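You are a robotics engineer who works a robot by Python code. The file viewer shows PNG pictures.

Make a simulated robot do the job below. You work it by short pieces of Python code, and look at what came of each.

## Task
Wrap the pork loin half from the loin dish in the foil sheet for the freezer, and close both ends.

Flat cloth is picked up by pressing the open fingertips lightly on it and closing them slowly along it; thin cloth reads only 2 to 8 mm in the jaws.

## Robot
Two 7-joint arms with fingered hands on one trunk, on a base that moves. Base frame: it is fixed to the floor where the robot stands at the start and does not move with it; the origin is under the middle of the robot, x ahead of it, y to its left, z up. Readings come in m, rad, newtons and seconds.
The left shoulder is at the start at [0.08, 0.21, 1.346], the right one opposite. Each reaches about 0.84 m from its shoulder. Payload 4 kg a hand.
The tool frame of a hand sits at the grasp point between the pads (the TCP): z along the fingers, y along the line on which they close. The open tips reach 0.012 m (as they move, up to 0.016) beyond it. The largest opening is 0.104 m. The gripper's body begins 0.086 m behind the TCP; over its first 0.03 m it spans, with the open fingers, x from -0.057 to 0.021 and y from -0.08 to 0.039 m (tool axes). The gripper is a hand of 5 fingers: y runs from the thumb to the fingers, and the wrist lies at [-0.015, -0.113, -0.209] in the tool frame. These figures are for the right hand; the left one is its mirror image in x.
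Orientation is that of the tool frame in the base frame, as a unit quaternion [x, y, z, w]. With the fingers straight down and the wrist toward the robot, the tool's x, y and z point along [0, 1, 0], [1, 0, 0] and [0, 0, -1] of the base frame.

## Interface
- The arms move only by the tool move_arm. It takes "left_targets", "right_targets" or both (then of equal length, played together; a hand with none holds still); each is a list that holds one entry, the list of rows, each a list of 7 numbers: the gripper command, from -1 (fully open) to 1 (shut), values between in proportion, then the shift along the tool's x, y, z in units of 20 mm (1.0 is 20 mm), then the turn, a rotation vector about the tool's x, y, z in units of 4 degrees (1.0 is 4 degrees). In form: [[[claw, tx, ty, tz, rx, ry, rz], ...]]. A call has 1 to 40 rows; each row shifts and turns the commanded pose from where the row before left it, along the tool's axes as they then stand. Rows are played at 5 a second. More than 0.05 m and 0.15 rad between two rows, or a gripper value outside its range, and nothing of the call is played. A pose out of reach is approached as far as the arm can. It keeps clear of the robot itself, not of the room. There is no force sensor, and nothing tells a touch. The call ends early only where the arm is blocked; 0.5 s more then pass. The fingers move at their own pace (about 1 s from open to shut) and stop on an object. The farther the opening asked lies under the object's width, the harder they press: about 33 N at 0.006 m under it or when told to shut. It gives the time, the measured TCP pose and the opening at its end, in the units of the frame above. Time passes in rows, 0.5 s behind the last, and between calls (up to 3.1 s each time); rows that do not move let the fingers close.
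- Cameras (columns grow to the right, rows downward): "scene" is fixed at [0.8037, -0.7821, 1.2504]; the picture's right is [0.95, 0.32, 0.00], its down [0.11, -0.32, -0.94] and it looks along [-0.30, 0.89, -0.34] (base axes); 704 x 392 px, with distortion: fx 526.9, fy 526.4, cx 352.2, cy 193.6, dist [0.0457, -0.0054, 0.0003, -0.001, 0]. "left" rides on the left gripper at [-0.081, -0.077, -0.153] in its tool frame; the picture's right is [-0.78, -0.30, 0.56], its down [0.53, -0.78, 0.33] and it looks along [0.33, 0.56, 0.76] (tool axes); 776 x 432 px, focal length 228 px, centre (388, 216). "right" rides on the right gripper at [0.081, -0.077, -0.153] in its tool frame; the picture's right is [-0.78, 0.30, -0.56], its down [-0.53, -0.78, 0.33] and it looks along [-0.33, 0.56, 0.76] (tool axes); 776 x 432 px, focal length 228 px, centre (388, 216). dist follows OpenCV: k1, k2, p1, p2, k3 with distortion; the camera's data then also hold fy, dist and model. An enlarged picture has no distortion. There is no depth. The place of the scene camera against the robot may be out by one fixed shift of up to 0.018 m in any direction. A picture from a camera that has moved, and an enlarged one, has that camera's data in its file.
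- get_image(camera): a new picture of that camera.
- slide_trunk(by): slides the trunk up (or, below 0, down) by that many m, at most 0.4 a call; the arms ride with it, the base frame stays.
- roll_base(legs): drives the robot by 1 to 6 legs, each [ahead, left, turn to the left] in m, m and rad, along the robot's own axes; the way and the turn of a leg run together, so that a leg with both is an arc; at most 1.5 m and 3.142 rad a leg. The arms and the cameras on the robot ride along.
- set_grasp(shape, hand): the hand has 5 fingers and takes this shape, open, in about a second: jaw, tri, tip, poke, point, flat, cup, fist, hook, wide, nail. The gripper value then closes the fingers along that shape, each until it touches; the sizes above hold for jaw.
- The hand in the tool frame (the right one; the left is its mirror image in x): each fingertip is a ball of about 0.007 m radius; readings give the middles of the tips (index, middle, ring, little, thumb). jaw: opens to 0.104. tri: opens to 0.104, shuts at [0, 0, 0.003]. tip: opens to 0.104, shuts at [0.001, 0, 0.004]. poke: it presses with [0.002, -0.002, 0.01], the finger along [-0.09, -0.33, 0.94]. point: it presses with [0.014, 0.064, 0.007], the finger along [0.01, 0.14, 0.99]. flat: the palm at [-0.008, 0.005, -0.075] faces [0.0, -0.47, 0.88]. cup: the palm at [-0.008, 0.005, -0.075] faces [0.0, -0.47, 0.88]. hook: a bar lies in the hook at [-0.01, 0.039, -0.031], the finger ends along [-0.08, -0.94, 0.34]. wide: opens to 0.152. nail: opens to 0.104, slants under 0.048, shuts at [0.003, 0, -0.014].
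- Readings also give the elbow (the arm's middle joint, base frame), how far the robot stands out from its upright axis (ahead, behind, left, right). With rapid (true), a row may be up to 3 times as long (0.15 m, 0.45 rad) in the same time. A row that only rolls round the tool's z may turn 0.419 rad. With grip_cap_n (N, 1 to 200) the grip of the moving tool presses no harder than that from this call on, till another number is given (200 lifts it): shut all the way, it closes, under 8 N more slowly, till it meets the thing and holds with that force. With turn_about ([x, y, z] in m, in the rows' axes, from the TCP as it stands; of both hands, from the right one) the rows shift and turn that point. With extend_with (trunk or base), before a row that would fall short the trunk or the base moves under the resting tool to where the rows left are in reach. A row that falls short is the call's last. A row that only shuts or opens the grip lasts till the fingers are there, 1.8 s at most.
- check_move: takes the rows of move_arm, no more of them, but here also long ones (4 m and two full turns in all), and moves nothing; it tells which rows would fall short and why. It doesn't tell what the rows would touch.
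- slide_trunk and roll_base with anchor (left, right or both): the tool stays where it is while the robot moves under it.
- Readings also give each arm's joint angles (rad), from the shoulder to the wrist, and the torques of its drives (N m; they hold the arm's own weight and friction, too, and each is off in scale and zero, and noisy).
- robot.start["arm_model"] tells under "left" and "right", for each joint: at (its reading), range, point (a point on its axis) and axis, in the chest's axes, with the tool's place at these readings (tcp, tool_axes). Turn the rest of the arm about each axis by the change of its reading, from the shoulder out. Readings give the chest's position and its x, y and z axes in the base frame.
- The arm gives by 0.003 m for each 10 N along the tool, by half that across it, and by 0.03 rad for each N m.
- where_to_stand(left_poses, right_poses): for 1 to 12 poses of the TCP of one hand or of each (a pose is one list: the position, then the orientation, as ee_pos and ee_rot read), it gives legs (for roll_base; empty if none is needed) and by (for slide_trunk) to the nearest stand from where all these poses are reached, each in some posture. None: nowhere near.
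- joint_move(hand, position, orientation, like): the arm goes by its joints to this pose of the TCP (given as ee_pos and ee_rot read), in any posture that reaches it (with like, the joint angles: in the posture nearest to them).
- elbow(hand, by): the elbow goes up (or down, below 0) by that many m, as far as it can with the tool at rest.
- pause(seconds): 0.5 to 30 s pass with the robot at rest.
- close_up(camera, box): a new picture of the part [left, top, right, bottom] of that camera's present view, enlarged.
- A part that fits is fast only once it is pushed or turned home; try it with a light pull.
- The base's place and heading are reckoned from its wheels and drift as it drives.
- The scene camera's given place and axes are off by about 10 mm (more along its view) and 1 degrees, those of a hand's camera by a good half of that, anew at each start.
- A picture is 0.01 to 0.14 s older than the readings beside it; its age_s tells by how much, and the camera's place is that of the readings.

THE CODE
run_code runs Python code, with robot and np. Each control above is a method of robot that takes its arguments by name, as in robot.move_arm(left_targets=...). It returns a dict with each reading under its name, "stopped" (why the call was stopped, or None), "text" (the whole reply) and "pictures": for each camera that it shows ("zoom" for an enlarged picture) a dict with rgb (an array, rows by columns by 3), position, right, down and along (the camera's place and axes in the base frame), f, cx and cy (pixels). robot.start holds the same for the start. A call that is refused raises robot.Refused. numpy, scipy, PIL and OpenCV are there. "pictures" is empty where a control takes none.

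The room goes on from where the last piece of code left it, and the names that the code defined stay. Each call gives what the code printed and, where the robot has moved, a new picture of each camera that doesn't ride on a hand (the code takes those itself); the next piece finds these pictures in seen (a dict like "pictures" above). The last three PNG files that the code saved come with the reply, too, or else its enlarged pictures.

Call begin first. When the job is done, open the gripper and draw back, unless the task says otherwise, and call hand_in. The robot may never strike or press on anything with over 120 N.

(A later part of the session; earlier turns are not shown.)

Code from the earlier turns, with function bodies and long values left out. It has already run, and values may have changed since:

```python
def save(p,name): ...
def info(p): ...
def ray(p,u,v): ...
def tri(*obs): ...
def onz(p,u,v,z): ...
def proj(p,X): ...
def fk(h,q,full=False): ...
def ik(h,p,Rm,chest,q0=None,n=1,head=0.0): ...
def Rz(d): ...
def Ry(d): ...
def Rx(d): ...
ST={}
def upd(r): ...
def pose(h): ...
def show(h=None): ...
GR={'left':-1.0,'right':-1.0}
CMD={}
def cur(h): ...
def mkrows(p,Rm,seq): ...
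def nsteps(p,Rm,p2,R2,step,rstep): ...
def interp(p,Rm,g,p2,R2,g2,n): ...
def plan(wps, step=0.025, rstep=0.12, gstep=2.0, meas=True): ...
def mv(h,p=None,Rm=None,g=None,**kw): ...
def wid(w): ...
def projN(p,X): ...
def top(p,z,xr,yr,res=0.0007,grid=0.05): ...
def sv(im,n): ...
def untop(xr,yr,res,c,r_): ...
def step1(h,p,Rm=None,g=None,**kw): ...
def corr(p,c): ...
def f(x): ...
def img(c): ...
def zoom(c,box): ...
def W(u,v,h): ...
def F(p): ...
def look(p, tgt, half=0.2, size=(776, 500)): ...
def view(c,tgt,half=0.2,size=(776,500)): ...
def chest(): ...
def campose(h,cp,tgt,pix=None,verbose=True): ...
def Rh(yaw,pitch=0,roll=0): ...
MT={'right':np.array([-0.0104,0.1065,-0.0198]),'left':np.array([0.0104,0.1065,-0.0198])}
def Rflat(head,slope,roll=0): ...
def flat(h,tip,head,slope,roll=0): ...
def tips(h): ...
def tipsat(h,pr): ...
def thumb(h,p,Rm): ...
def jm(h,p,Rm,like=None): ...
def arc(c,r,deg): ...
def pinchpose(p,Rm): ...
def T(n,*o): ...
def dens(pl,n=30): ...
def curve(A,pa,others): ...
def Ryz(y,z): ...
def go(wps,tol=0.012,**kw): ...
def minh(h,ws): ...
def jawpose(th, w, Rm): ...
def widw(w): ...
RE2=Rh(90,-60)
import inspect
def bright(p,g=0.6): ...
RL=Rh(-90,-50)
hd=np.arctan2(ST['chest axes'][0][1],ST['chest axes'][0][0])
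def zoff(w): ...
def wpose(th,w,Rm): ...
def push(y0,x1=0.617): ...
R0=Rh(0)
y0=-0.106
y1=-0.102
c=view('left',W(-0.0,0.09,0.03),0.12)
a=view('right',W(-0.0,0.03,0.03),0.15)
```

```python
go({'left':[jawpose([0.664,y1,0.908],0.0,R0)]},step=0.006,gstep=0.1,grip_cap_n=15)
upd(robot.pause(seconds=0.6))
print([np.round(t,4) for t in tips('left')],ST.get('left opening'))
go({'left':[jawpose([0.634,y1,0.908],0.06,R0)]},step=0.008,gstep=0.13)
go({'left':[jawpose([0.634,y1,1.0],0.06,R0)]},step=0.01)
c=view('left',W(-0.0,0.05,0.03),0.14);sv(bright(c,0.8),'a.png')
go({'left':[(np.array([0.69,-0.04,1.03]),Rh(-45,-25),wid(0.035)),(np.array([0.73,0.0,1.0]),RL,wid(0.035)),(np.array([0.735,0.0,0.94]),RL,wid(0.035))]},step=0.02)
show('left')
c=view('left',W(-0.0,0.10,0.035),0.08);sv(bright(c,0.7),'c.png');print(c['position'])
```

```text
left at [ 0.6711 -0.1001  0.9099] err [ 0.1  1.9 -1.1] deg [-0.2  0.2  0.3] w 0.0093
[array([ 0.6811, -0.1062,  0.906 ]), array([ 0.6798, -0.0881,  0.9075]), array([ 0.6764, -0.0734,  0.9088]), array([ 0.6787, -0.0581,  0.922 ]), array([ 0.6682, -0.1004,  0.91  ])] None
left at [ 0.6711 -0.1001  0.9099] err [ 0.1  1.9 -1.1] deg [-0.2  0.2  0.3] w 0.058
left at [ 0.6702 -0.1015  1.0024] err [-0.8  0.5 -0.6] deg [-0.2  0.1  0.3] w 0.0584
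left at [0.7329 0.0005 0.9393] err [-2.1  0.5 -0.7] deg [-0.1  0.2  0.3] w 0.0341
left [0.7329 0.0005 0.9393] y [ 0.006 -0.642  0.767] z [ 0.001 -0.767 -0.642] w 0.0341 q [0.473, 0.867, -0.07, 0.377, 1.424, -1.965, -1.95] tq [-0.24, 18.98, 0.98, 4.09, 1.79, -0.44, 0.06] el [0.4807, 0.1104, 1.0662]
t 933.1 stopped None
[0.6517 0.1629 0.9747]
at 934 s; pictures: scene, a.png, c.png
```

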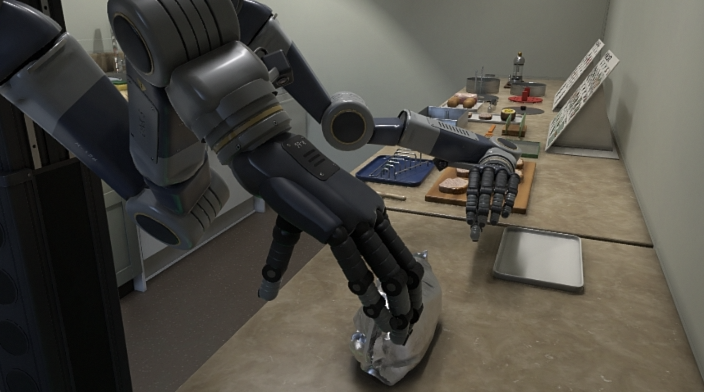

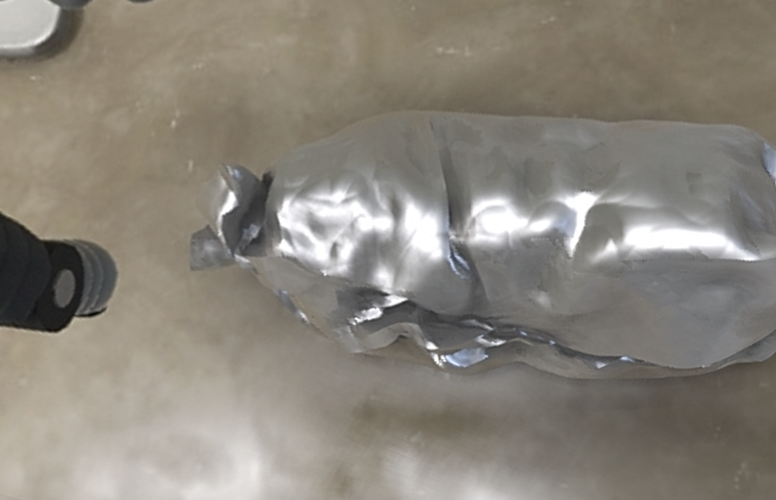

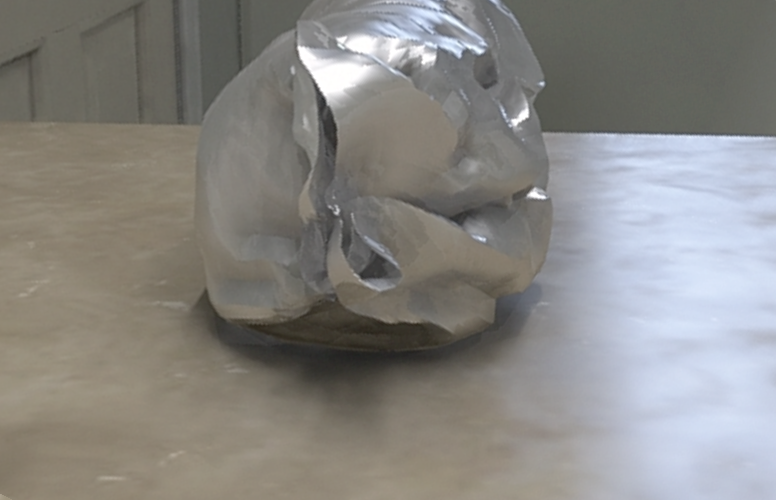

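```python
go({'right':[(np.array([0.68,-0.44,1.02]),RE2,wid(0.035)),(np.array([0.70,-0.43,0.95]),RE2,wid(0.035))]},step=0.02)
show('right')
a=view('right',W(-0.0,-0.11,0.04),0.085);sv(bright(a,0.65),'b.png')
go({'left':[(np.array([0.72,0.0,1.0]),RL,wid(0.035)),(np.array([0.69,-0.03,1.02]),Rh(-60,-50),wid(0.035)),(np.array([0.62,-0.10,1.0]),Rh(-35,-50),wid(0.035))]},step=0.02)
c=view('left',W(-0.01,0.0,0.035),0.15);sv(bright(c,0.75),'a.png')
go({'left':[(np.array([0.57,-0.11,0.97]),Rh(-28,-55),wid(0.035)),(np.array([0.56,-0.11,0.93]),Rh(-25,-55),wid(0.035))]},step=0.015)
c=view('left',W(-0.01,0.0,0.035),0.15);sv(bright(c,0.7),'c.png')
```

```text
right at [ 0.7007 -0.4289  0.9494] err [ 0.7  1.1 -0.6] deg [0.  0.1 0.3] w 0.0354
right [ 0.7007 -0.4289  0.9494] y [-0.001  0.5    0.866] z [-0.005  0.866 -0.5  ] w 0.0354 q [0.684, 0.956, -1.223, 0.26, 2.548, -1.993, -2.073] tq [0.71, 19.5, 1.01, 2.45, 0.73, -0.74, -0.03] el [0.4634, -0.5747, 1.0956]
t 941.6 stopped None
left at [ 0.6183 -0.0997  0.999 ] err [-1.7  0.3 -1. ] deg [-0.   0.3  0.4] w 0.0341
left at [ 0.5587 -0.1097  0.93  ] err [-1.3  0.3  0. ] deg [0.  0.2 0. ] w 0.0341
at 948 s; pictures: scene, b.png, a.png, c.png
```

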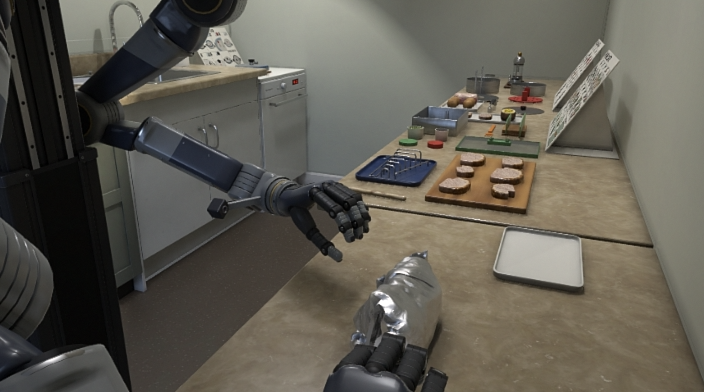

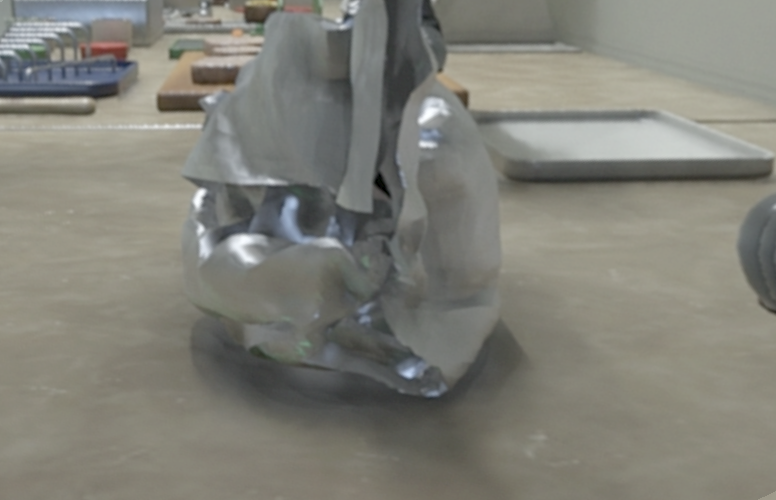

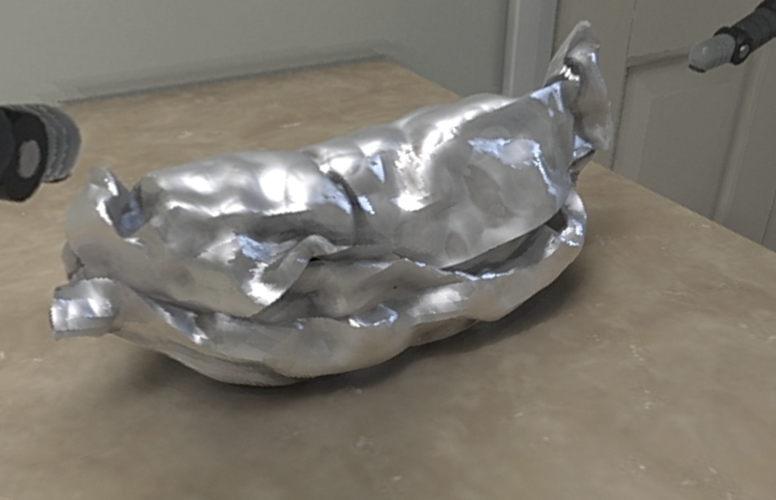

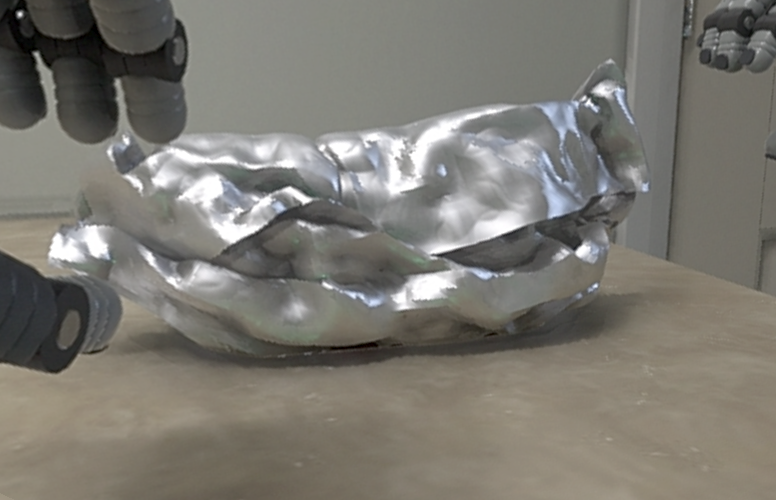

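```python
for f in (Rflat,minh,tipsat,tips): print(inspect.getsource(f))
print(MT)
go({'left':[(np.array([0.58,-0.10,1.0]),Rh(-30,-50),wid(0.035)),(np.array([0.62,-0.08,1.03]),Rh(-30,-50),wid(0.035))]},step=0.02)
upd(robot.set_grasp(shape='flat',hand='left'));GR['left']=-1;CMD.pop('left',None)
p_,R_=pose('left');print([np.round(R_.T@(t-p_),4) for t in tips('left')])
for head in (0,-20,-35):
  for sl in (10,20):
    P,Rm=flat('left',W(0.02,0.0,0.07),head,sl)
    e,q=ik('left',P,Rm,chest(),np.array([0.3,0.0,0.0,1.8,0.9,-1.0,-0.3]),head=hd);print(head,sl,round(e,4),q.round(2),P.round(3),[F(t) for t in tipsat('left',P,Rm)][4],'cam',F(P+Rm@np.array([-0.081,-0.077,-0.153])),'wr',F(P+Rm@np.array([0.015,-0.113,-0.209])))
```

```text
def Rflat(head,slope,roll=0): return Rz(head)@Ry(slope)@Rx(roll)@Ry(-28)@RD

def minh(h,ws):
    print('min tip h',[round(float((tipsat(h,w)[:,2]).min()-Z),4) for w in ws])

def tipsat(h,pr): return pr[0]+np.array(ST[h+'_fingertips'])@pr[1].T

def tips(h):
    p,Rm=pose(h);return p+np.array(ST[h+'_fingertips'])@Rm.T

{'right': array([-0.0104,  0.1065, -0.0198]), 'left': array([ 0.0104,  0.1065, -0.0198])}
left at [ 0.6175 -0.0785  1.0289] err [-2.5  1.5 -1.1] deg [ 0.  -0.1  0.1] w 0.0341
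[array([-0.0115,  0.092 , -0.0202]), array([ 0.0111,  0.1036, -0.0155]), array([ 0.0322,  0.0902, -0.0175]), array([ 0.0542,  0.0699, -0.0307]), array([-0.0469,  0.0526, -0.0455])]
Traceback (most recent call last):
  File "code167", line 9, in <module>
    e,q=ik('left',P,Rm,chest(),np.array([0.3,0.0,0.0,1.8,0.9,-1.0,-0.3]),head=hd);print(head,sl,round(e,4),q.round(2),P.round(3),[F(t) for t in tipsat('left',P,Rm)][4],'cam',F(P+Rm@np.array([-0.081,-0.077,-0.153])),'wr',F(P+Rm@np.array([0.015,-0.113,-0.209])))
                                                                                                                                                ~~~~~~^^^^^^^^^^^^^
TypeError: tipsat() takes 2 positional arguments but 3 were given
at 950 s; pictures: scene
```

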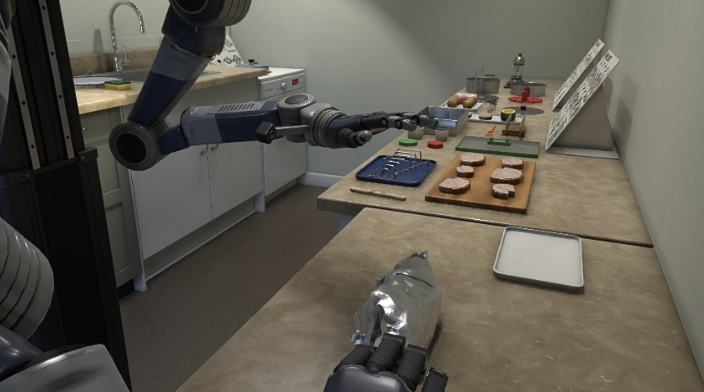

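```python
upd(robot.pause(seconds=0.6))
p_,R_=pose('left');print([np.round(R_.T@(t-p_),4) for t in tips('left')])
for head in (0,-20):
  for sl in (5,12,20):
    P,Rm=flat('left',W(0.03,0.0,0.068),head,sl)
    e,q=ik('left',P,Rm,chest(),np.array([0.3,0.0,0.0,1.8,0.9,-1.0,-0.3]),head=hd);print(head,sl,round(e,4),q.round(2),[F(t).round(3).tolist() for t in tipsat('left',(P,Rm))],'cam',F(P+Rm@np.array([-0.081,-0.077,-0.153])),'wr',F(P+Rm@np.array([0.015,-0.113,-0.209])))
```

```text
[array([-0.0114,  0.0965, -0.025 ]), array([ 0.0112,  0.1062, -0.0196]), array([ 0.0334,  0.0982, -0.0242]), array([ 0.0546,  0.0751, -0.0357]), array([-0.0406,  0.0568, -0.0472])]
0 5 0.0 [-0.29 -0.13 -0.66  1.73 -1.   -1.07  1.17] [[0.019, -0.022, 0.069], [0.03, 0.001, 0.068], [0.021, 0.023, 0.069], [-0.005, 0.044, 0.07], [-0.026, -0.051, 0.074]] cam [-0.191  -0.0914  0.1189] wr [-0.246   0.0046  0.1564]
0 12 0.0 [-0.29 -0.07 -0.65  1.8  -0.8  -1.21  1.02] [[0.019, -0.022, 0.07], [0.03, 0.001, 0.068], [0.021, 0.023, 0.07], [-0.005, 0.044, 0.075], [-0.025, -0.051, 0.081]] cam [-0.1831 -0.0914  0.1455] wr [-0.2331  0.0046  0.1894]
0 20 0.0 [ 0.89 -0.51 -1.42  1.86 -0.85 -1.04  0.48] [[0.019, -0.022, 0.072], [0.03, 0.001, 0.068], [0.021, 0.023, 0.071], [-0.003, 0.044, 0.079], [-0.023, -0.051, 0.088]] cam [-0.1703 -0.0914  0.1744] wr [-0.2137  0.0046  0.2248]
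-20 5 0.0 [ 0.51 -0.52 -0.74  1.89 -0.04 -0.47 -0.35] [[0.012, -0.017, 0.069], [0.03, 0.001, 0.068], [0.029, 0.025, 0.069], [0.012, 0.054, 0.07], [-0.04, -0.029, 0.074]] cam [-0.2089 -0.0103  0.1189] wr [-0.2278  0.0987  0.1564]
-20 12 0.0 [ 0.16 -0.33 -0.62  1.96 -0.27 -0.76  0.1 ] [[0.012, -0.017, 0.07], [0.03, 0.001, 0.068], [0.029, 0.025, 0.07], [0.013, 0.053, 0.075], [-0.039, -0.029, 0.081]] cam [-0.2015 -0.013   0.1455] wr [-0.2157  0.0943  0.1894]
-20 20 0.0 [-0.06 -0.17 -0.5   2.   -0.23 -1.08  0.21] [[0.013, -0.017, 0.072], [0.03, 0.001, 0.068], [0.03, 0.025, 0.071], [0.014, 0.053, 0.079], [-0.037, -0.03, 0.088]] cam [-0.1894 -0.0174  0.1744] wr [-0.1974  0.0877  0.2248]
at 951 s; pictures: scene
```

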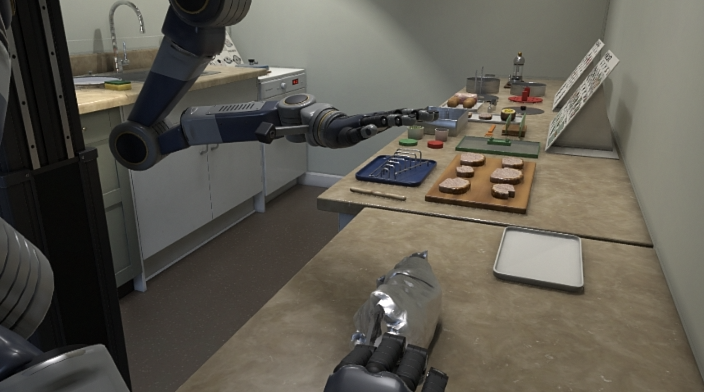

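```python
def fl(u,v,h,sl=6): 
    P,Rm=flat('left',W(u,v,h),0,sl);return (P,Rm,-1)
go({'left':[fl(0.042,-0.008,0.15)]},step=0.02)
show('left')
go({'left':[fl(0.042,-0.008,0.105)]},step=0.01)
show('left')
a=view('right',W(-0.0,-0.09,0.045),0.10);sv(bright(a,0.7),'a.png')
go({'left':[fl(0.042,-0.008,0.078)]},step=0.004)
show('left');print([F(t) for t in tips('left')])
a=view('right',W(-0.0,-0.09,0.045),0.10);sv(bright(a,0.7),'b.png')
c=view('left',W(-0.02,-0.01,0.035),0.15);sv(bright(c,0.7),'c.png')
```

```text
left at [ 0.6164 -0.2258  0.9518] err [ 0.7 -2.4  0.1] deg [-0.1  0.1 -0. ] w 0.0
left [ 0.6164 -0.2258  0.9518] y [0.928 0.    0.374] z [ 0.374 -0.001 -0.928] w 0.0 q [-1.515, 0.038, 0.527, 1.92, 2.293, 1.319, -2.215] tq [-0.22, 5.7, -0.39, 5.09, -1.19, -0.7, 0.06] el [0.2785, 0.0166, 0.9769]
t 955.0 stopped None
left at [ 0.616  -0.2235  0.9072] err [ 0.3 -0.1  0.5] deg [-0.3 -0.  -0.1] w 0.0
left [ 0.616  -0.2235  0.9072] y [0.927 0.001 0.375] z [ 0.375 -0.006 -0.927] w 0.0 q [-1.513, -0.033, 0.501, 1.817, 2.274, 1.236, -2.061] tq [0.16, 5.31, 0.03, 5.24, -1.39, -0.53, 0.05] el [0.2802, 0.0388, 0.9745]
t 956.3 stopped None
left at [ 0.6154 -0.2255  0.8818] err [-0.3 -2.1  2.1] deg [-0.1  0.1 -0.1] w 0.0
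left [ 0.6154 -0.2255  0.8818] y [ 0.928 -0.001  0.373] z [ 0.373 -0.002 -0.928] w 0.0 q [-1.508, -0.056, 0.489, 1.742, 2.253, 1.182, -1.977] tq [0.22, 4.6, 0.25, 5.24, -1.38, -0.45, 0.07] el [0.2766, 0.0425, 0.9752]
t 958.0 stopped None
[array([ 0.0306, -0.032 ,  0.081 ]), array([ 0.0416, -0.0094,  0.0796]), array([0.033 , 0.0114, 0.0805]), array([0.0068, 0.0341, 0.0829]), array([-0.0142, -0.0625,  0.0871])]
at 958 s; pictures: scene, a.png, b.png, c.png
```

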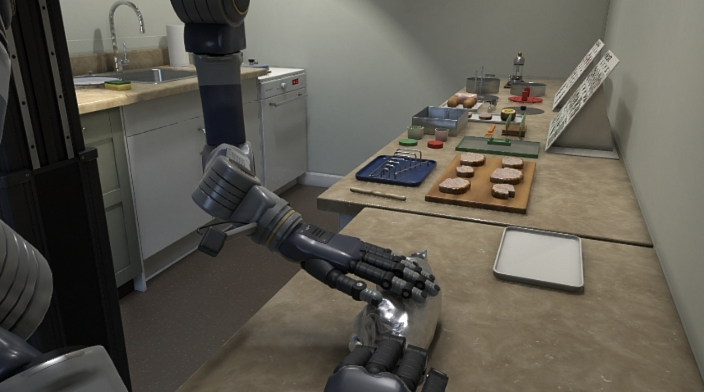

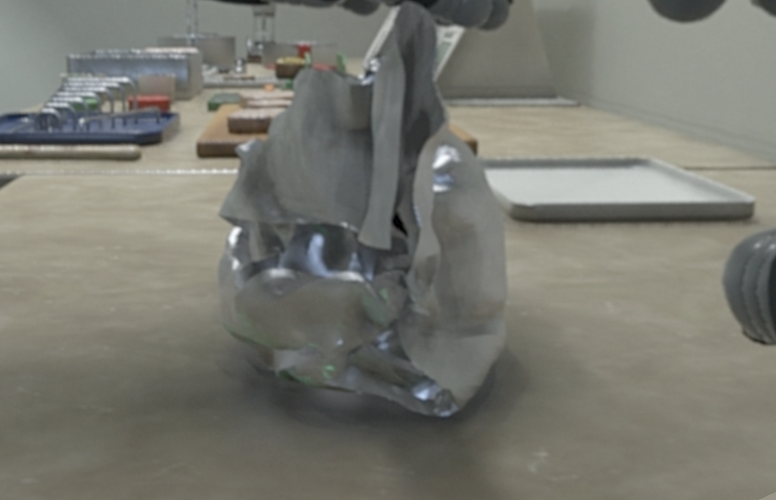

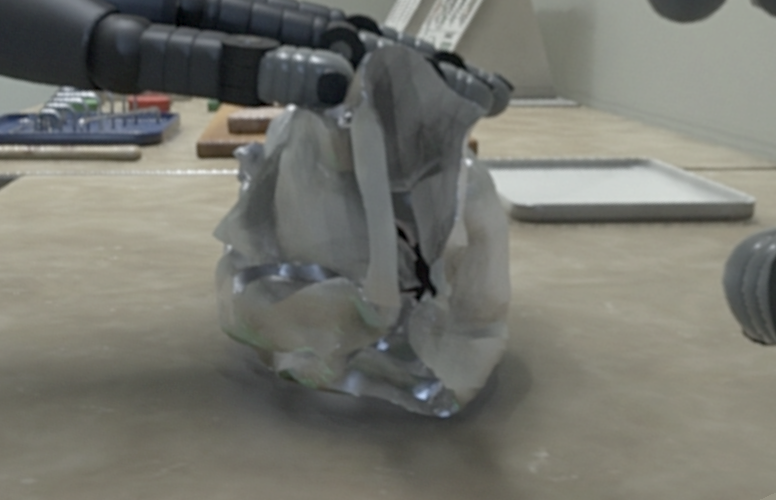

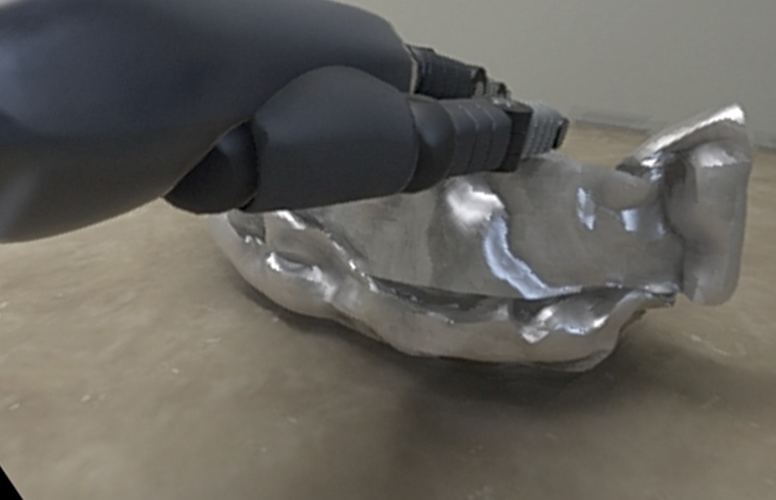

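```python
go({'left':[fl(0.042,-0.008,0.068)]},step=0.003)
show('left');print([F(t) for t in tips('left')])
a=view('right',W(-0.0,-0.09,0.045),0.10);sv(bright(a,0.7),'a.png')
go({'left':[fl(0.042,-0.008,0.10),fl(0.042,0.022,0.10)]},step=0.008)
go({'left':[fl(0.042,0.022,0.068)]},step=0.004)
show('left');print([F(t) for t in tips('left')])
go({'left':[fl(0.042,0.022,0.10),fl(0.02,0.06,0.14)]},step=0.01)
a=view('right',W(-0.0,-0.09,0.045),0.10);sv(bright(a,0.7),'b.png')
c=view('left',W(-0.02,-0.0,0.035),0.19);sv(bright(c,0.7),'c.png')
```

```text
left at [ 0.6159 -0.2243  0.8712] err [ 0.2 -0.9  1.5] deg [-0.2 -0.  -0. ] w 0.0
left [ 0.6159 -0.2243  0.8712] y [0.927 0.001 0.375] z [ 0.375 -0.003 -0.927] w 0.0 q [-1.506, -0.063, 0.483, 1.716, 2.244, 1.162, -1.946] tq [0.2, 4.51, 0.16, 5.13, -1.29, -0.4, 0.07] el [0.2792, 0.047, 0.9773]
t 959.2 stopped None
[array([ 0.031 , -0.0306,  0.0706]), array([ 0.042 , -0.008 ,  0.0692]), array([0.0334, 0.0128, 0.07  ]), array([0.0072, 0.0354, 0.0723]), array([-0.0137, -0.0611,  0.0766])]
left at [ 0.6175 -0.1959  0.9026] err [ 1.8 -2.5  0.9] deg [-0.2  0.1 -0. ] w 0.0
left at [ 0.6174 -0.1943  0.8701] err [ 1.7 -0.9  0.4] deg [-0.2  0.1 -0. ] w 0.0
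left [ 0.6174 -0.1943  0.8701] y [0.928 0.001 0.374] z [ 0.374 -0.004 -0.928] w 0.0 q [-1.461, -0.157, 0.464, 1.784, 2.286, 1.138, -1.944] tq [0.25, 2.97, 0.45, 5.1, -1.43, -0.4, 0.04] el [0.2782, 0.0739, 0.9824]
t 963.0 stopped None
[array([ 0.0326, -0.0005,  0.0694]), array([0.0436, 0.0221, 0.0679]), array([0.0349, 0.0429, 0.0687]), array([0.0088, 0.0655, 0.071 ]), array([-0.0122, -0.0311,  0.0756])]
left at [ 0.5953 -0.1565  0.9431] err [ 1.6 -1.1  1.4] deg [-0.2  0.1 -0. ] w 0.0
at 965 s; pictures: scene, a.png, b.png, c.png
```

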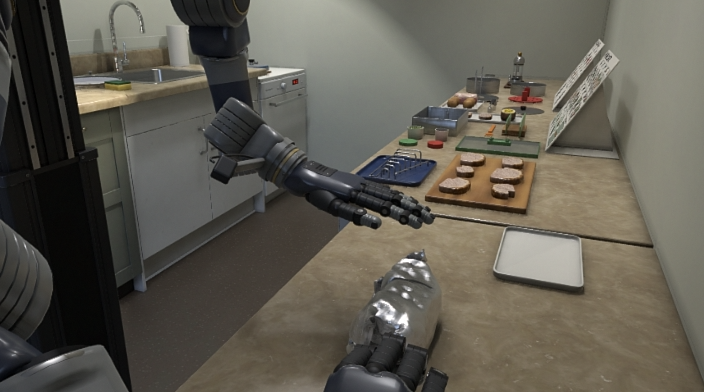

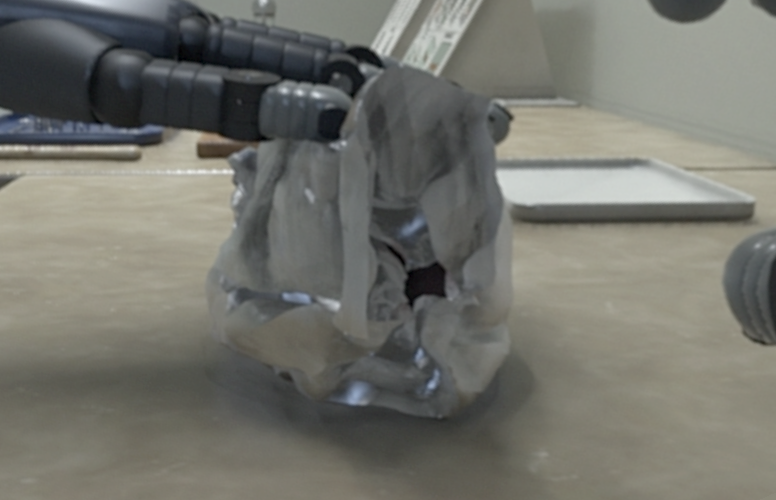

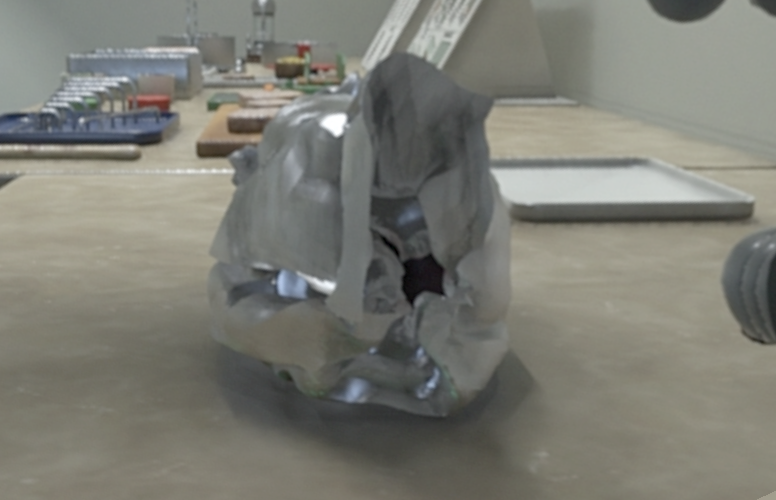

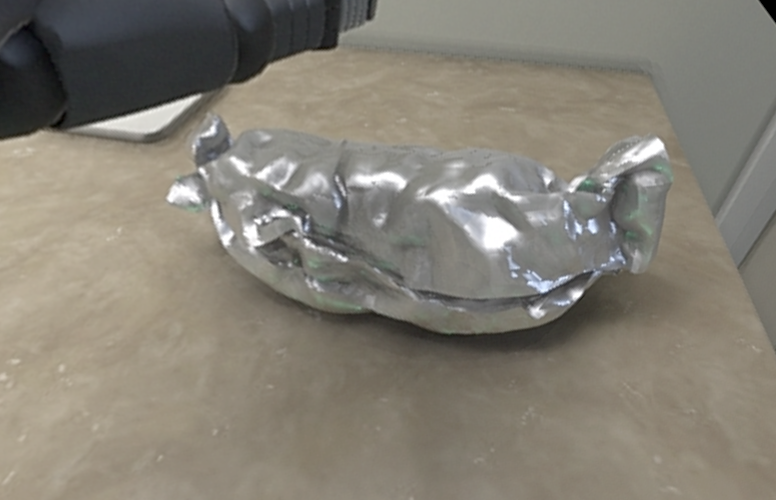

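```python
a0=a
go({'left':[(np.array([0.60,-0.05,1.03]),Rh(-25,-40),-1),(np.array([0.68,0.04,1.0]),Rh(-70,-50),-1)]},step=0.02)
upd(robot.set_grasp(shape='jaw',hand='left'));GR['left']=-1;CMD.pop('left',None)
go({'left':[(np.array([0.725,0.02,0.96]),Rh(-88,-50),wid(0.035))]},step=0.02)
show('left')
c=view('left',W(-0.0,0.10,0.035),0.08);sv(bright(c,0.7),'c.png')
go({'right':[(np.array([0.68,-0.43,1.03]),RE2,wid(0.06)),(np.array([0.67,-0.38,1.04]),Rh(0),wid(0.06))]},step=0.02)
show('right')
a=view('right',W(-0.0,-0.07,0.03),0.13);sv(bright(a,0.8),'b.png')
sv(top(a,0.895,(0.58,0.76),(-0.37,-0.16),res=0.0003,grid=0.02),'a.png');print(a['position'])
```

```text
left at [0.6813 0.0378 1.0014] err [ 1.3 -2.2  1.4] deg [0.1 0.4 0. ] w 0.0
left at [0.6905 0.0365 0.9925] err [-34.5  16.5  32.5] deg [ 0.   0.5 15. ] w 0.0875
left [0.6905 0.0365 0.9925] y [ 0.194 -0.614  0.765] z [ 0.219 -0.733 -0.644] w 0.0875 q [-1.852, -0.965, 1.569, 1.124, 2.585, -1.356, -1.81] tq [-0.44, -14.19, 4.16, 2.4, 1.84, -0.26, 0.05] el [0.3419, 0.2522, 1.1037]
t 971.5 stopped None
Traceback (most recent call last):
  File "code171", line 4, in <module>
    go({'left':[(np.array([0.725,0.02,0.96]),Rh(-88,-50),wid(0.035))]},step=0.02)
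    ~~^^^^^^^^^^^^^^^^^^^^^^^^^^^^^^^^^^^^^^^^^^^^^^^^^^^^^^^^^^^^^^^^^^^^^^^^^^^
  File "code103", line 8, in go
    CMD.pop(h,None);show(h);raise RuntimeError('fell short')
                            ^^^^^^^^^^^^^^^^^^^^^^^^^^^^^^^^
RuntimeError: fell short
at 971 s; pictures: scene
```

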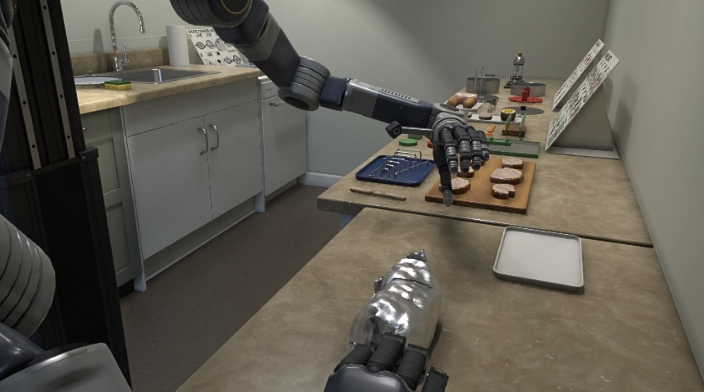

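```python
go({'left':[(np.array([0.66,0.04,1.09]),Rh(-65,-50),wid(0.035))]},step=0.02)
jm('left',np.array([0.69,0.03,1.08]),Rh(-75,-50),like=np.array([0.47,0.57,0.3,1.1,1.35,-1.9,-1.6]))
```

```text
left at [0.6585 0.038  1.0904] err [-1.5 -2.   0.4] deg [ 0.  -0.2 -0.3] w 0.034
ik 0.0 [ 0.49  0.61  0.2   1.28  1.53 -1.99 -1.26]
Traceback (most recent call last):
  File "code172", line 2, in <module>
    jm('left',np.array([0.69,0.03,1.08]),Rh(-75,-50),like=np.array([0.47,0.57,0.3,1.1,1.35,-1.9,-1.6]))
    ~~^^^^^^^^^^^^^^^^^^^^^^^^^^^^^^^^^^^^^^^^^^^^^^^^^^^^^^^^^^^^^^^^^^^^^^^^^^^^^^^^^^^^^^^^^^^^^^^^^
  File "code68", line 5, in jm
    r=upd(robot.joint_move(hand=h,position=list(map(float,p)),orientation=Rot.from_matrix(Rm).as_quat().tolist(),like=q.tolist()));CMD.pop(h,None);show(h);return r
          ~~~~~~~~~~~~~~~~^^^^^^^^^^^^^^^^^^^^^^^^^^^^^^^^^^^^^^^^^^^^^^^^^^^^^^^^^^^^^^^^^^^^^^^^^^^^^^^^^^^^^^^^^^^^^^^^^^^^^^^
Refused: it found no way there; nothing moved
at 973 s; pictures: scene
```

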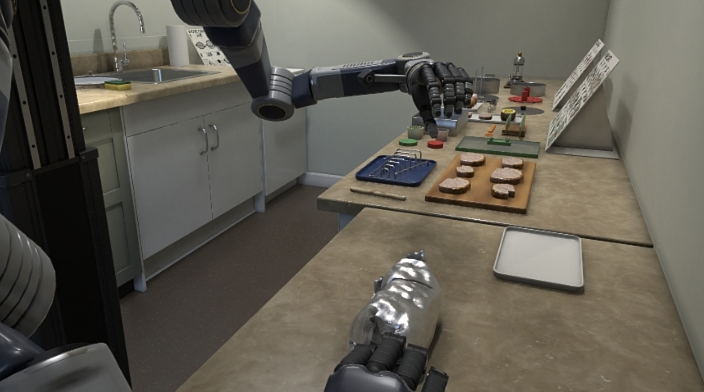

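```python
go({'left':[(np.array([0.63,0.0,1.06]),Rh(-15,-25),wid(0.035))]},step=0.02)
show('left')
try:
    jm('left',np.array([0.64,0.0,1.06]),Rh(-25,-25),like=np.array([0.3,0.3,0.2,1.8,0.7,-1.5,-0.5]))
except robot.Refused as e: print(e)
```

```text
left at [ 0.6286 -0.0009  1.06  ] err [-1.4 -0.9  0. ] deg [ 0.  -0.1 -0.1] w 0.0343
left [ 0.6286 -0.0009  1.06  ] y [ 0.874 -0.237  0.423] z [ 0.409 -0.11  -0.906] w 0.0343 q [-1.295, -0.637, 1.342, 2.398, 0.557, -1.023, 0.169] tq [-0.51, -5.3, 2.01, 3.49, -0.09, 0.96, 0.0] el [0.222, 0.1801, 1.0387]
t 975.5 stopped None
ik 0.0 [ 0.27  0.07  0.17  2.28  0.73 -1.5  -0.58]
left [ 0.6401 -0.0001  1.0602] y [ 0.823 -0.381  0.421] z [ 0.382 -0.177 -0.907] w 0.0343 q [-1.389, -0.775, 1.484, 2.288, 0.897, -0.925, -0.017] tq [0.3, -5.81, 2.2, 2.88, 0.02, 1.08, 0.01] el [0.234, 0.2165, 1.0639]
t 976.7 stopped None
at 977 s; pictures: scene
```

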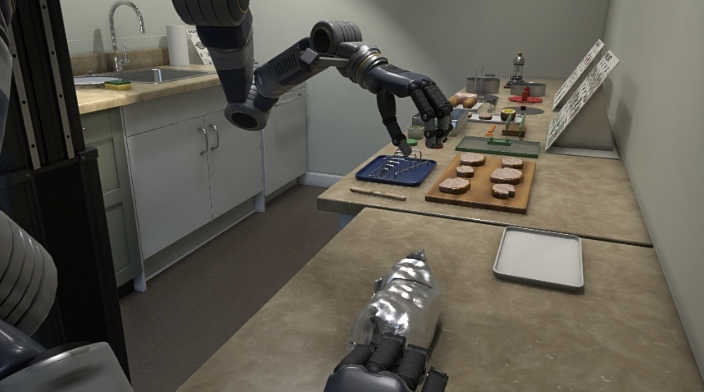

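```python
upd(robot.elbow(hand='left',by=-0.12));CMD.pop('left',None);show('left')
go({'left':[(np.array([0.69,0.02,1.02]),Rh(-70,-50),wid(0.035)),(np.array([0.725,0.01,0.96]),Rh(-88,-50),wid(0.035))]},step=0.02,check=True)
```

```text
left [ 0.6402 -0.0006  1.0601] y [ 0.823 -0.381  0.421] z [ 0.382 -0.177 -0.907] w 0.0343 q [-1.646, -0.159, 2.019, 2.292, 0.789, -1.405, -0.461] tq [0.34, -3.21, 0.2, 3.56, 0.68, 0.85, 0.04] el [0.2766, 0.0528, 0.9757]
t 978.3 stopped None
left hand would fall short: row 9, 10, 11, 12 (row 9: joint 1 at its end (1 is at the shoulder); short by 0.007 m and 0.035 rad; another posture of the arm reaches the last pose; with extend_with the robot looks for a place from which the rows are in reach)
left fingertips at the last pose, as now bent (base frame): [[0.72, -0.008, 0.976], [0.738, -0.008, 0.977], [0.752, -0.006, 0.98], [0.768, 0.004, 0.988], [0.725, 0.024, 0.939]]
at 978 s; pictures: scene
```

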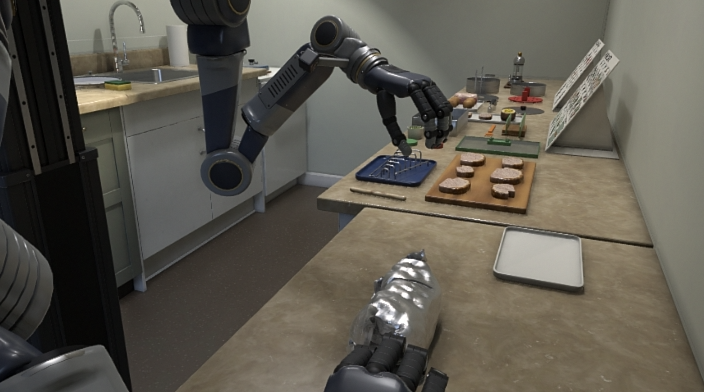

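```python
try:
    jm('left',np.array([0.66,0.0,1.06]),Rh(-45,-35),like=np.array([0.3,0.4,0.2,1.8,1.0,-1.7,-0.8]))
except robot.Refused as e: print(e)
go({'left':[(np.array([0.69,0.02,1.02]),Rh(-70,-50),wid(0.035)),(np.array([0.725,0.01,0.96]),Rh(-88,-50),wid(0.035))]},step=0.02,check=True)
```

```text
ik 0.0 [ 0.34  0.21  0.27  1.98  1.16 -1.63 -0.95]
left [ 0.6602 -0.0014  1.0606] y [ 0.578 -0.579  0.575] z [ 0.404 -0.409 -0.818] w 0.0343 q [0.323, 0.202, 0.293, 1.991, 1.169, -1.641, -0.948] tq [-0.32, 9.02, 0.01, 3.76, 1.43, 0.65, 0.02] el [0.3355, 0.0197, 0.9779]
t 982.3 stopped None
every row is in reach
left fingertips at the last pose, as now bent (base frame): [[0.72, -0.007, 0.975], [0.738, -0.007, 0.976], [0.753, -0.004, 0.979], [0.768, 0.005, 0.988], [0.724, 0.026, 0.938]]
at 982 s; pictures: scene
```

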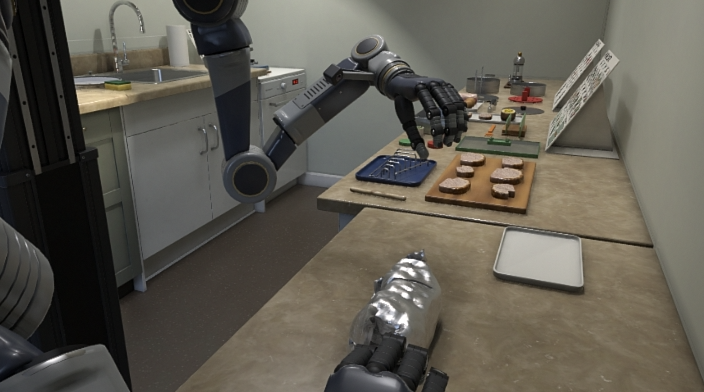

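```python
go({'left':[(np.array([0.69,0.02,1.02]),Rh(-70,-50),wid(0.035)),(np.array([0.728,0.0,0.945]),Rh(-90,-50),wid(0.035))]},step=0.02)
c=view('left',W(-0.0,0.10,0.035),0.08);sv(bright(c,0.7),'c.png')
go({'right':[(np.array([0.68,-0.43,1.03]),RE2,wid(0.06)),(np.array([0.67,-0.38,1.04]),Rh(0),wid(0.06))]},step=0.02)
show('right')
a=view('right',W(-0.0,-0.07,0.03),0.13);sv(bright(a,0.8),'b.png')
sv(top(a,0.895,(0.58,0.76),(-0.37,-0.16),res=0.0003,grid=0.02),'a.png');print(a['position'])
```

```text
left at [0.7281 0.0013 0.9434] err [ 0.1  1.3 -1.6] deg [-0.1 -0.2  0.1] w 0.0343
right at [ 0.6718 -0.3793  1.0416] err [1.8 0.7 1.6] deg [-0.1  0.1  0.2] w 0.0586
right [ 0.6718 -0.3793  1.0416] y [ 1.     0.003 -0.001] z [-0.001 -0.001 -1.   ] w 0.0586 q [0.991, 1.269, -1.501, 2.086, 0.782, -1.442, 1.026] tq [1.0, 12.4, 3.4, 0.78, -0.59, 0.76, -0.06] el [0.4248, -0.66, 1.1862]
t 989.9 stopped None
[ 0.597  -0.3026  1.1936]
at 990 s; pictures: scene, c.png, b.png, a.png
```

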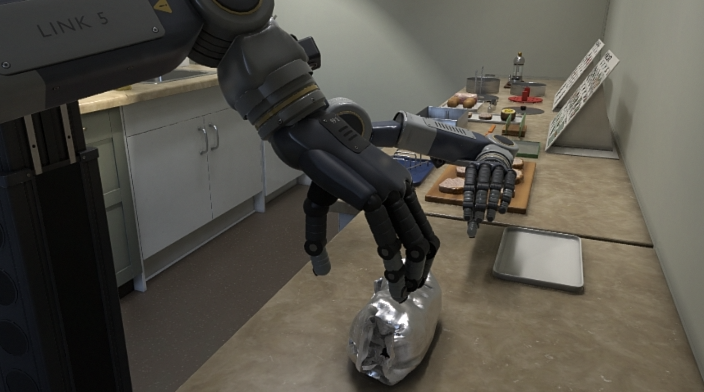

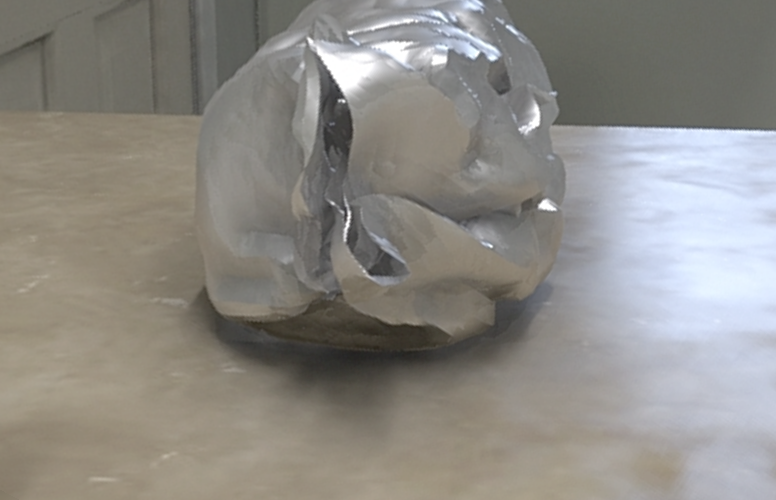

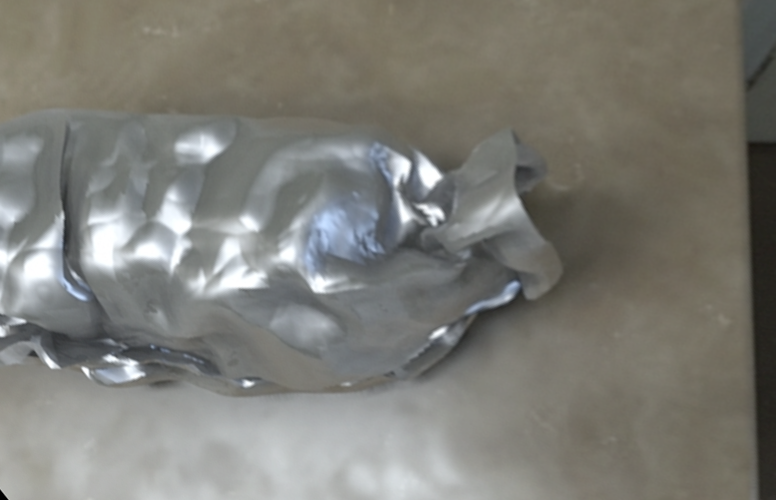

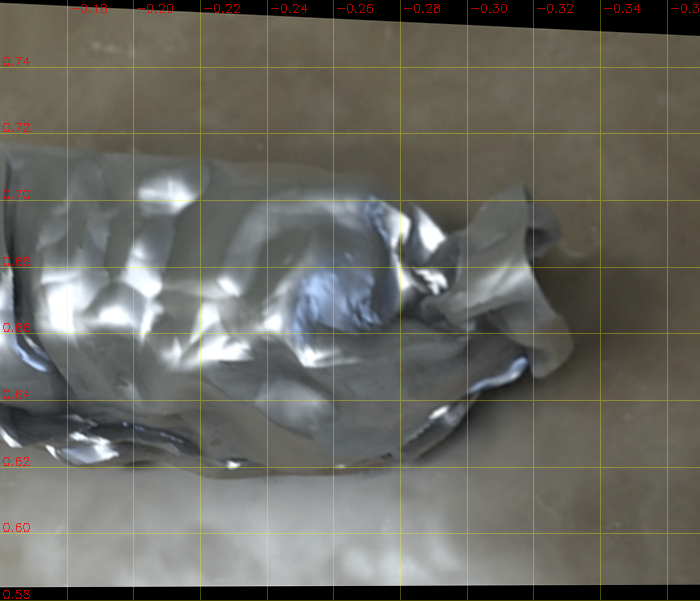

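```python
upd(robot.elbow(hand='right',by=-0.12));CMD.pop('right',None)
y0=-0.307
go({'right':[jawpose([0.622,y0,1.0],0.088,R0)]},step=0.02)
go({'right':[jawpose([0.622,y0,0.890],0.088,R0)]},step=0.01)
show('right');print([np.round(t,4) for t in tips('right')])
go({'right':[jawpose([0.645,y0,0.890],0.045,R0),jawpose([0.667,y0,0.891],0.0,R0)]},step=0.006,gstep=0.1,grip_cap_n=15)
upd(robot.pause(seconds=0.7))
show('right');print([np.round(t,4) for t in tips('right')])
b=view('scene',W(-0.0,-0.07,0.04),0.13);sv(bright(b,0.8),'b.png')
a=view('right',W(-0.0,-0.07,0.03),0.12);sv(bright(a,0.8),'a.png')
```

```text
right at [ 0.6736 -0.3091  1.0029] err [ 0.6 -2.1 -0.1] deg [ 0.4  0.1 -0.3] w 0.0878
right at [ 0.6715 -0.3059  0.8926] err [-1.5  1.1 -0.4] deg [ 0.4  0.1 -0.2] w 0.0878
right [ 0.6715 -0.3059  0.8926] y [ 1.    -0.003 -0.001] z [-0.001  0.007 -1.   ] w 0.0878 q [0.897, 0.524, -1.574, 1.848, 0.077, -1.353, 0.812] tq [0.23, 7.42, 1.73, 4.84, -0.51, 0.95, -0.01] el [0.3657, -0.5406, 1.0154]
t 995.8 stopped None
[array([ 0.722 , -0.2998,  0.8889]), array([ 0.722 , -0.3175,  0.8883]), array([ 0.7233, -0.3336,  0.8924]), array([ 0.7221, -0.3487,  0.9088]), array([ 0.6193, -0.3053,  0.89  ])]
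right at [ 0.6725 -0.3066  0.8931] err [-1.5  0.4 -0.9] deg [ 0.4  0.1 -0.3] w 0.0091
right [ 0.6725 -0.3066  0.8931] y [ 1.    -0.003 -0.001] z [-0.001  0.007 -1.   ] w 0.0051 q [0.895, 0.525, -1.569, 1.848, 0.08, -1.354, 0.81] tq [0.25, 8.02, 1.89, 4.9, -0.43, 0.85, -0.06] el [0.3648, -0.5367, 1.0137]
t 1002.9 stopped None
[array([ 0.6826, -0.3003,  0.8895]), array([ 0.6781, -0.3185,  0.8914]), array([ 0.677 , -0.3338,  0.8927]), array([ 0.6791, -0.3493,  0.9043]), array([ 0.6702, -0.3063,  0.8932])]
at 1003 s; pictures: scene, b.png, a.png
```

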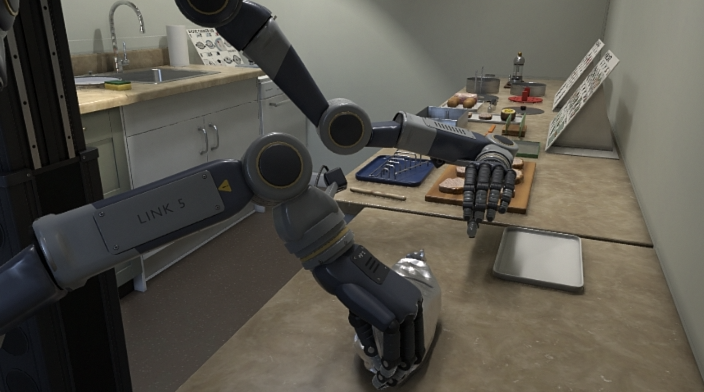

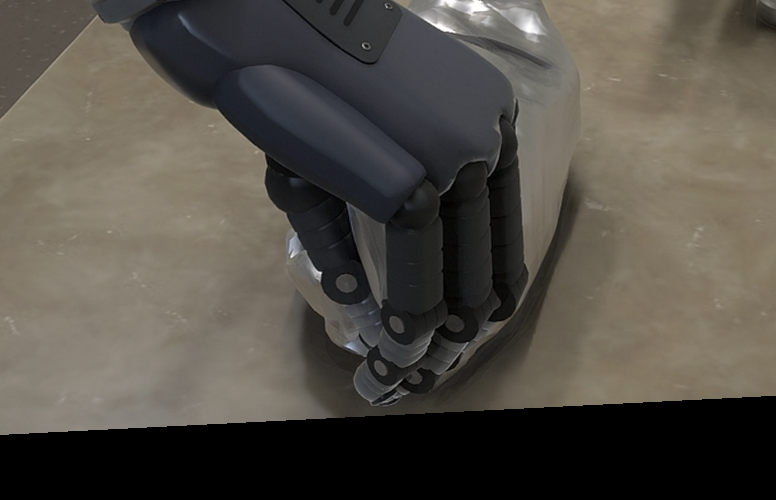

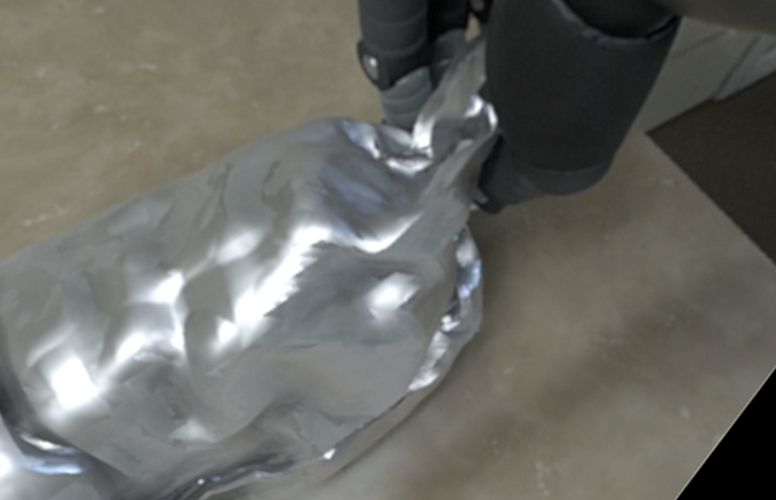

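```python
p0=CMD['right'][0].copy();piv=np.array([0.680,-0.303,p0[2]])
wp=[(piv+Rz(t)@(p0-piv),Rh(t),1) for t in (15,30,45)]
go({'right':wp},step=0.005,rstep=0.06)
show('right');print([np.round(t,4) for t in tips('right')])
b=view('scene',W(-0.0,-0.07,0.04),0.13);sv(bright(b,0.8),'b.png')
a=view('right',W(-0.0,-0.07,0.03),0.12);sv(bright(a,0.8),'a.png')
```

```text
right at [ 0.6775 -0.3111  0.8942] err [-1.1 -1.   0.2] deg [ 0.1 -0.1 -0.4] w 0.0036
right [ 0.6775 -0.3111  0.8942] y [0.712 0.702 0.003] z [ 0.003  0.001 -1.   ] w 0.0036 q [1.011, 0.86, -1.66, 1.728, 0.888, -0.958, -0.058] tq [-0.22, 11.72, 3.49, 3.7, 0.1, 0.97, -0.01] el [0.3952, -0.6136, 1.0771]
t 1006.4 stopped None
[array([ 0.6796, -0.3   ,  0.8898]), array([ 0.6892, -0.3157,  0.8924]), array([ 0.7002, -0.3283,  0.8941]), array([ 0.7116, -0.337 ,  0.9068]), array([ 0.6764, -0.3116,  0.8939])]
at 1006 s; pictures: scene, b.png, a.png
```

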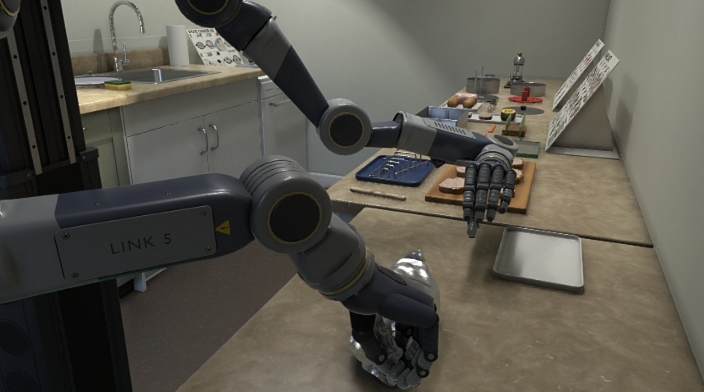

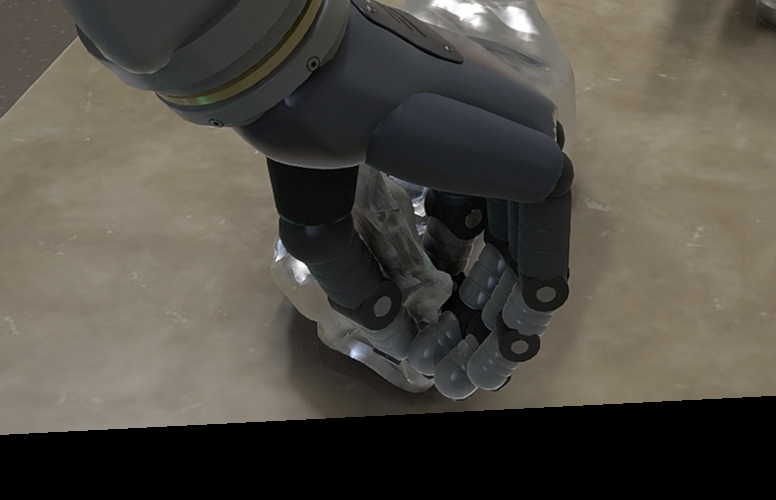

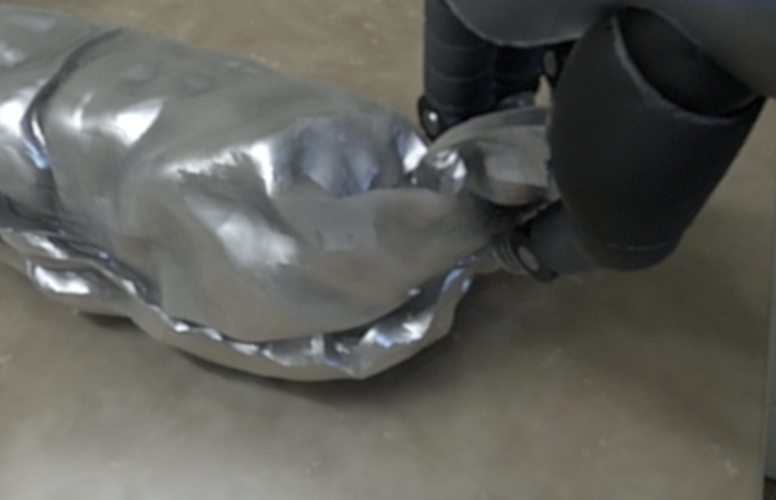

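```python
p1,R1=CMD['right'][0].copy(),Rh(45)
p2=p1-0.010*R1[:,1]
go({'right':[(p2,R1,wid(0.032))]},step=0.003,gstep=0.13)
p3=p2-0.045*R1[:,0]+[0,0,0.005]
go({'right':[(p3,R1,wid(0.032)),(p3+[0,-0.02,0.09],R1,wid(0.032))]},step=0.008)
a=view('right',W(-0.0,-0.08,0.03),0.11);sv(bright(a,0.8),'a.png')
go({'right':[(np.array([0.69,-0.43,1.0]),RE2,wid(0.035)),(np.array([0.70,-0.43,0.95]),RE2,wid(0.035))]},step=0.02)
a=view('right',W(0.005,-0.11,0.04),0.08);sv(bright(a,0.65),'c.png')
b=view('scene',W(-0.0,-0.05,0.04),0.13);sv(bright(b,0.8),'b.png')
```

```text
right at [ 0.6694 -0.3169  0.8935] err [-2.1  0.2 -0.5] deg [ 0.1 -0.1 -0.4] w 0.0309
right at [ 0.7013 -0.3704  0.9874] err [-2.  -1.4 -1.6] deg [ 0.1 -0.1 -0.4] w 0.0312
right at [ 0.699  -0.4314  0.9483] err [-1.  -1.4 -1.7] deg [0.  0.1 0.1] w 0.0337
at 1016 s; pictures: scene, a.png, c.png, b.png
```

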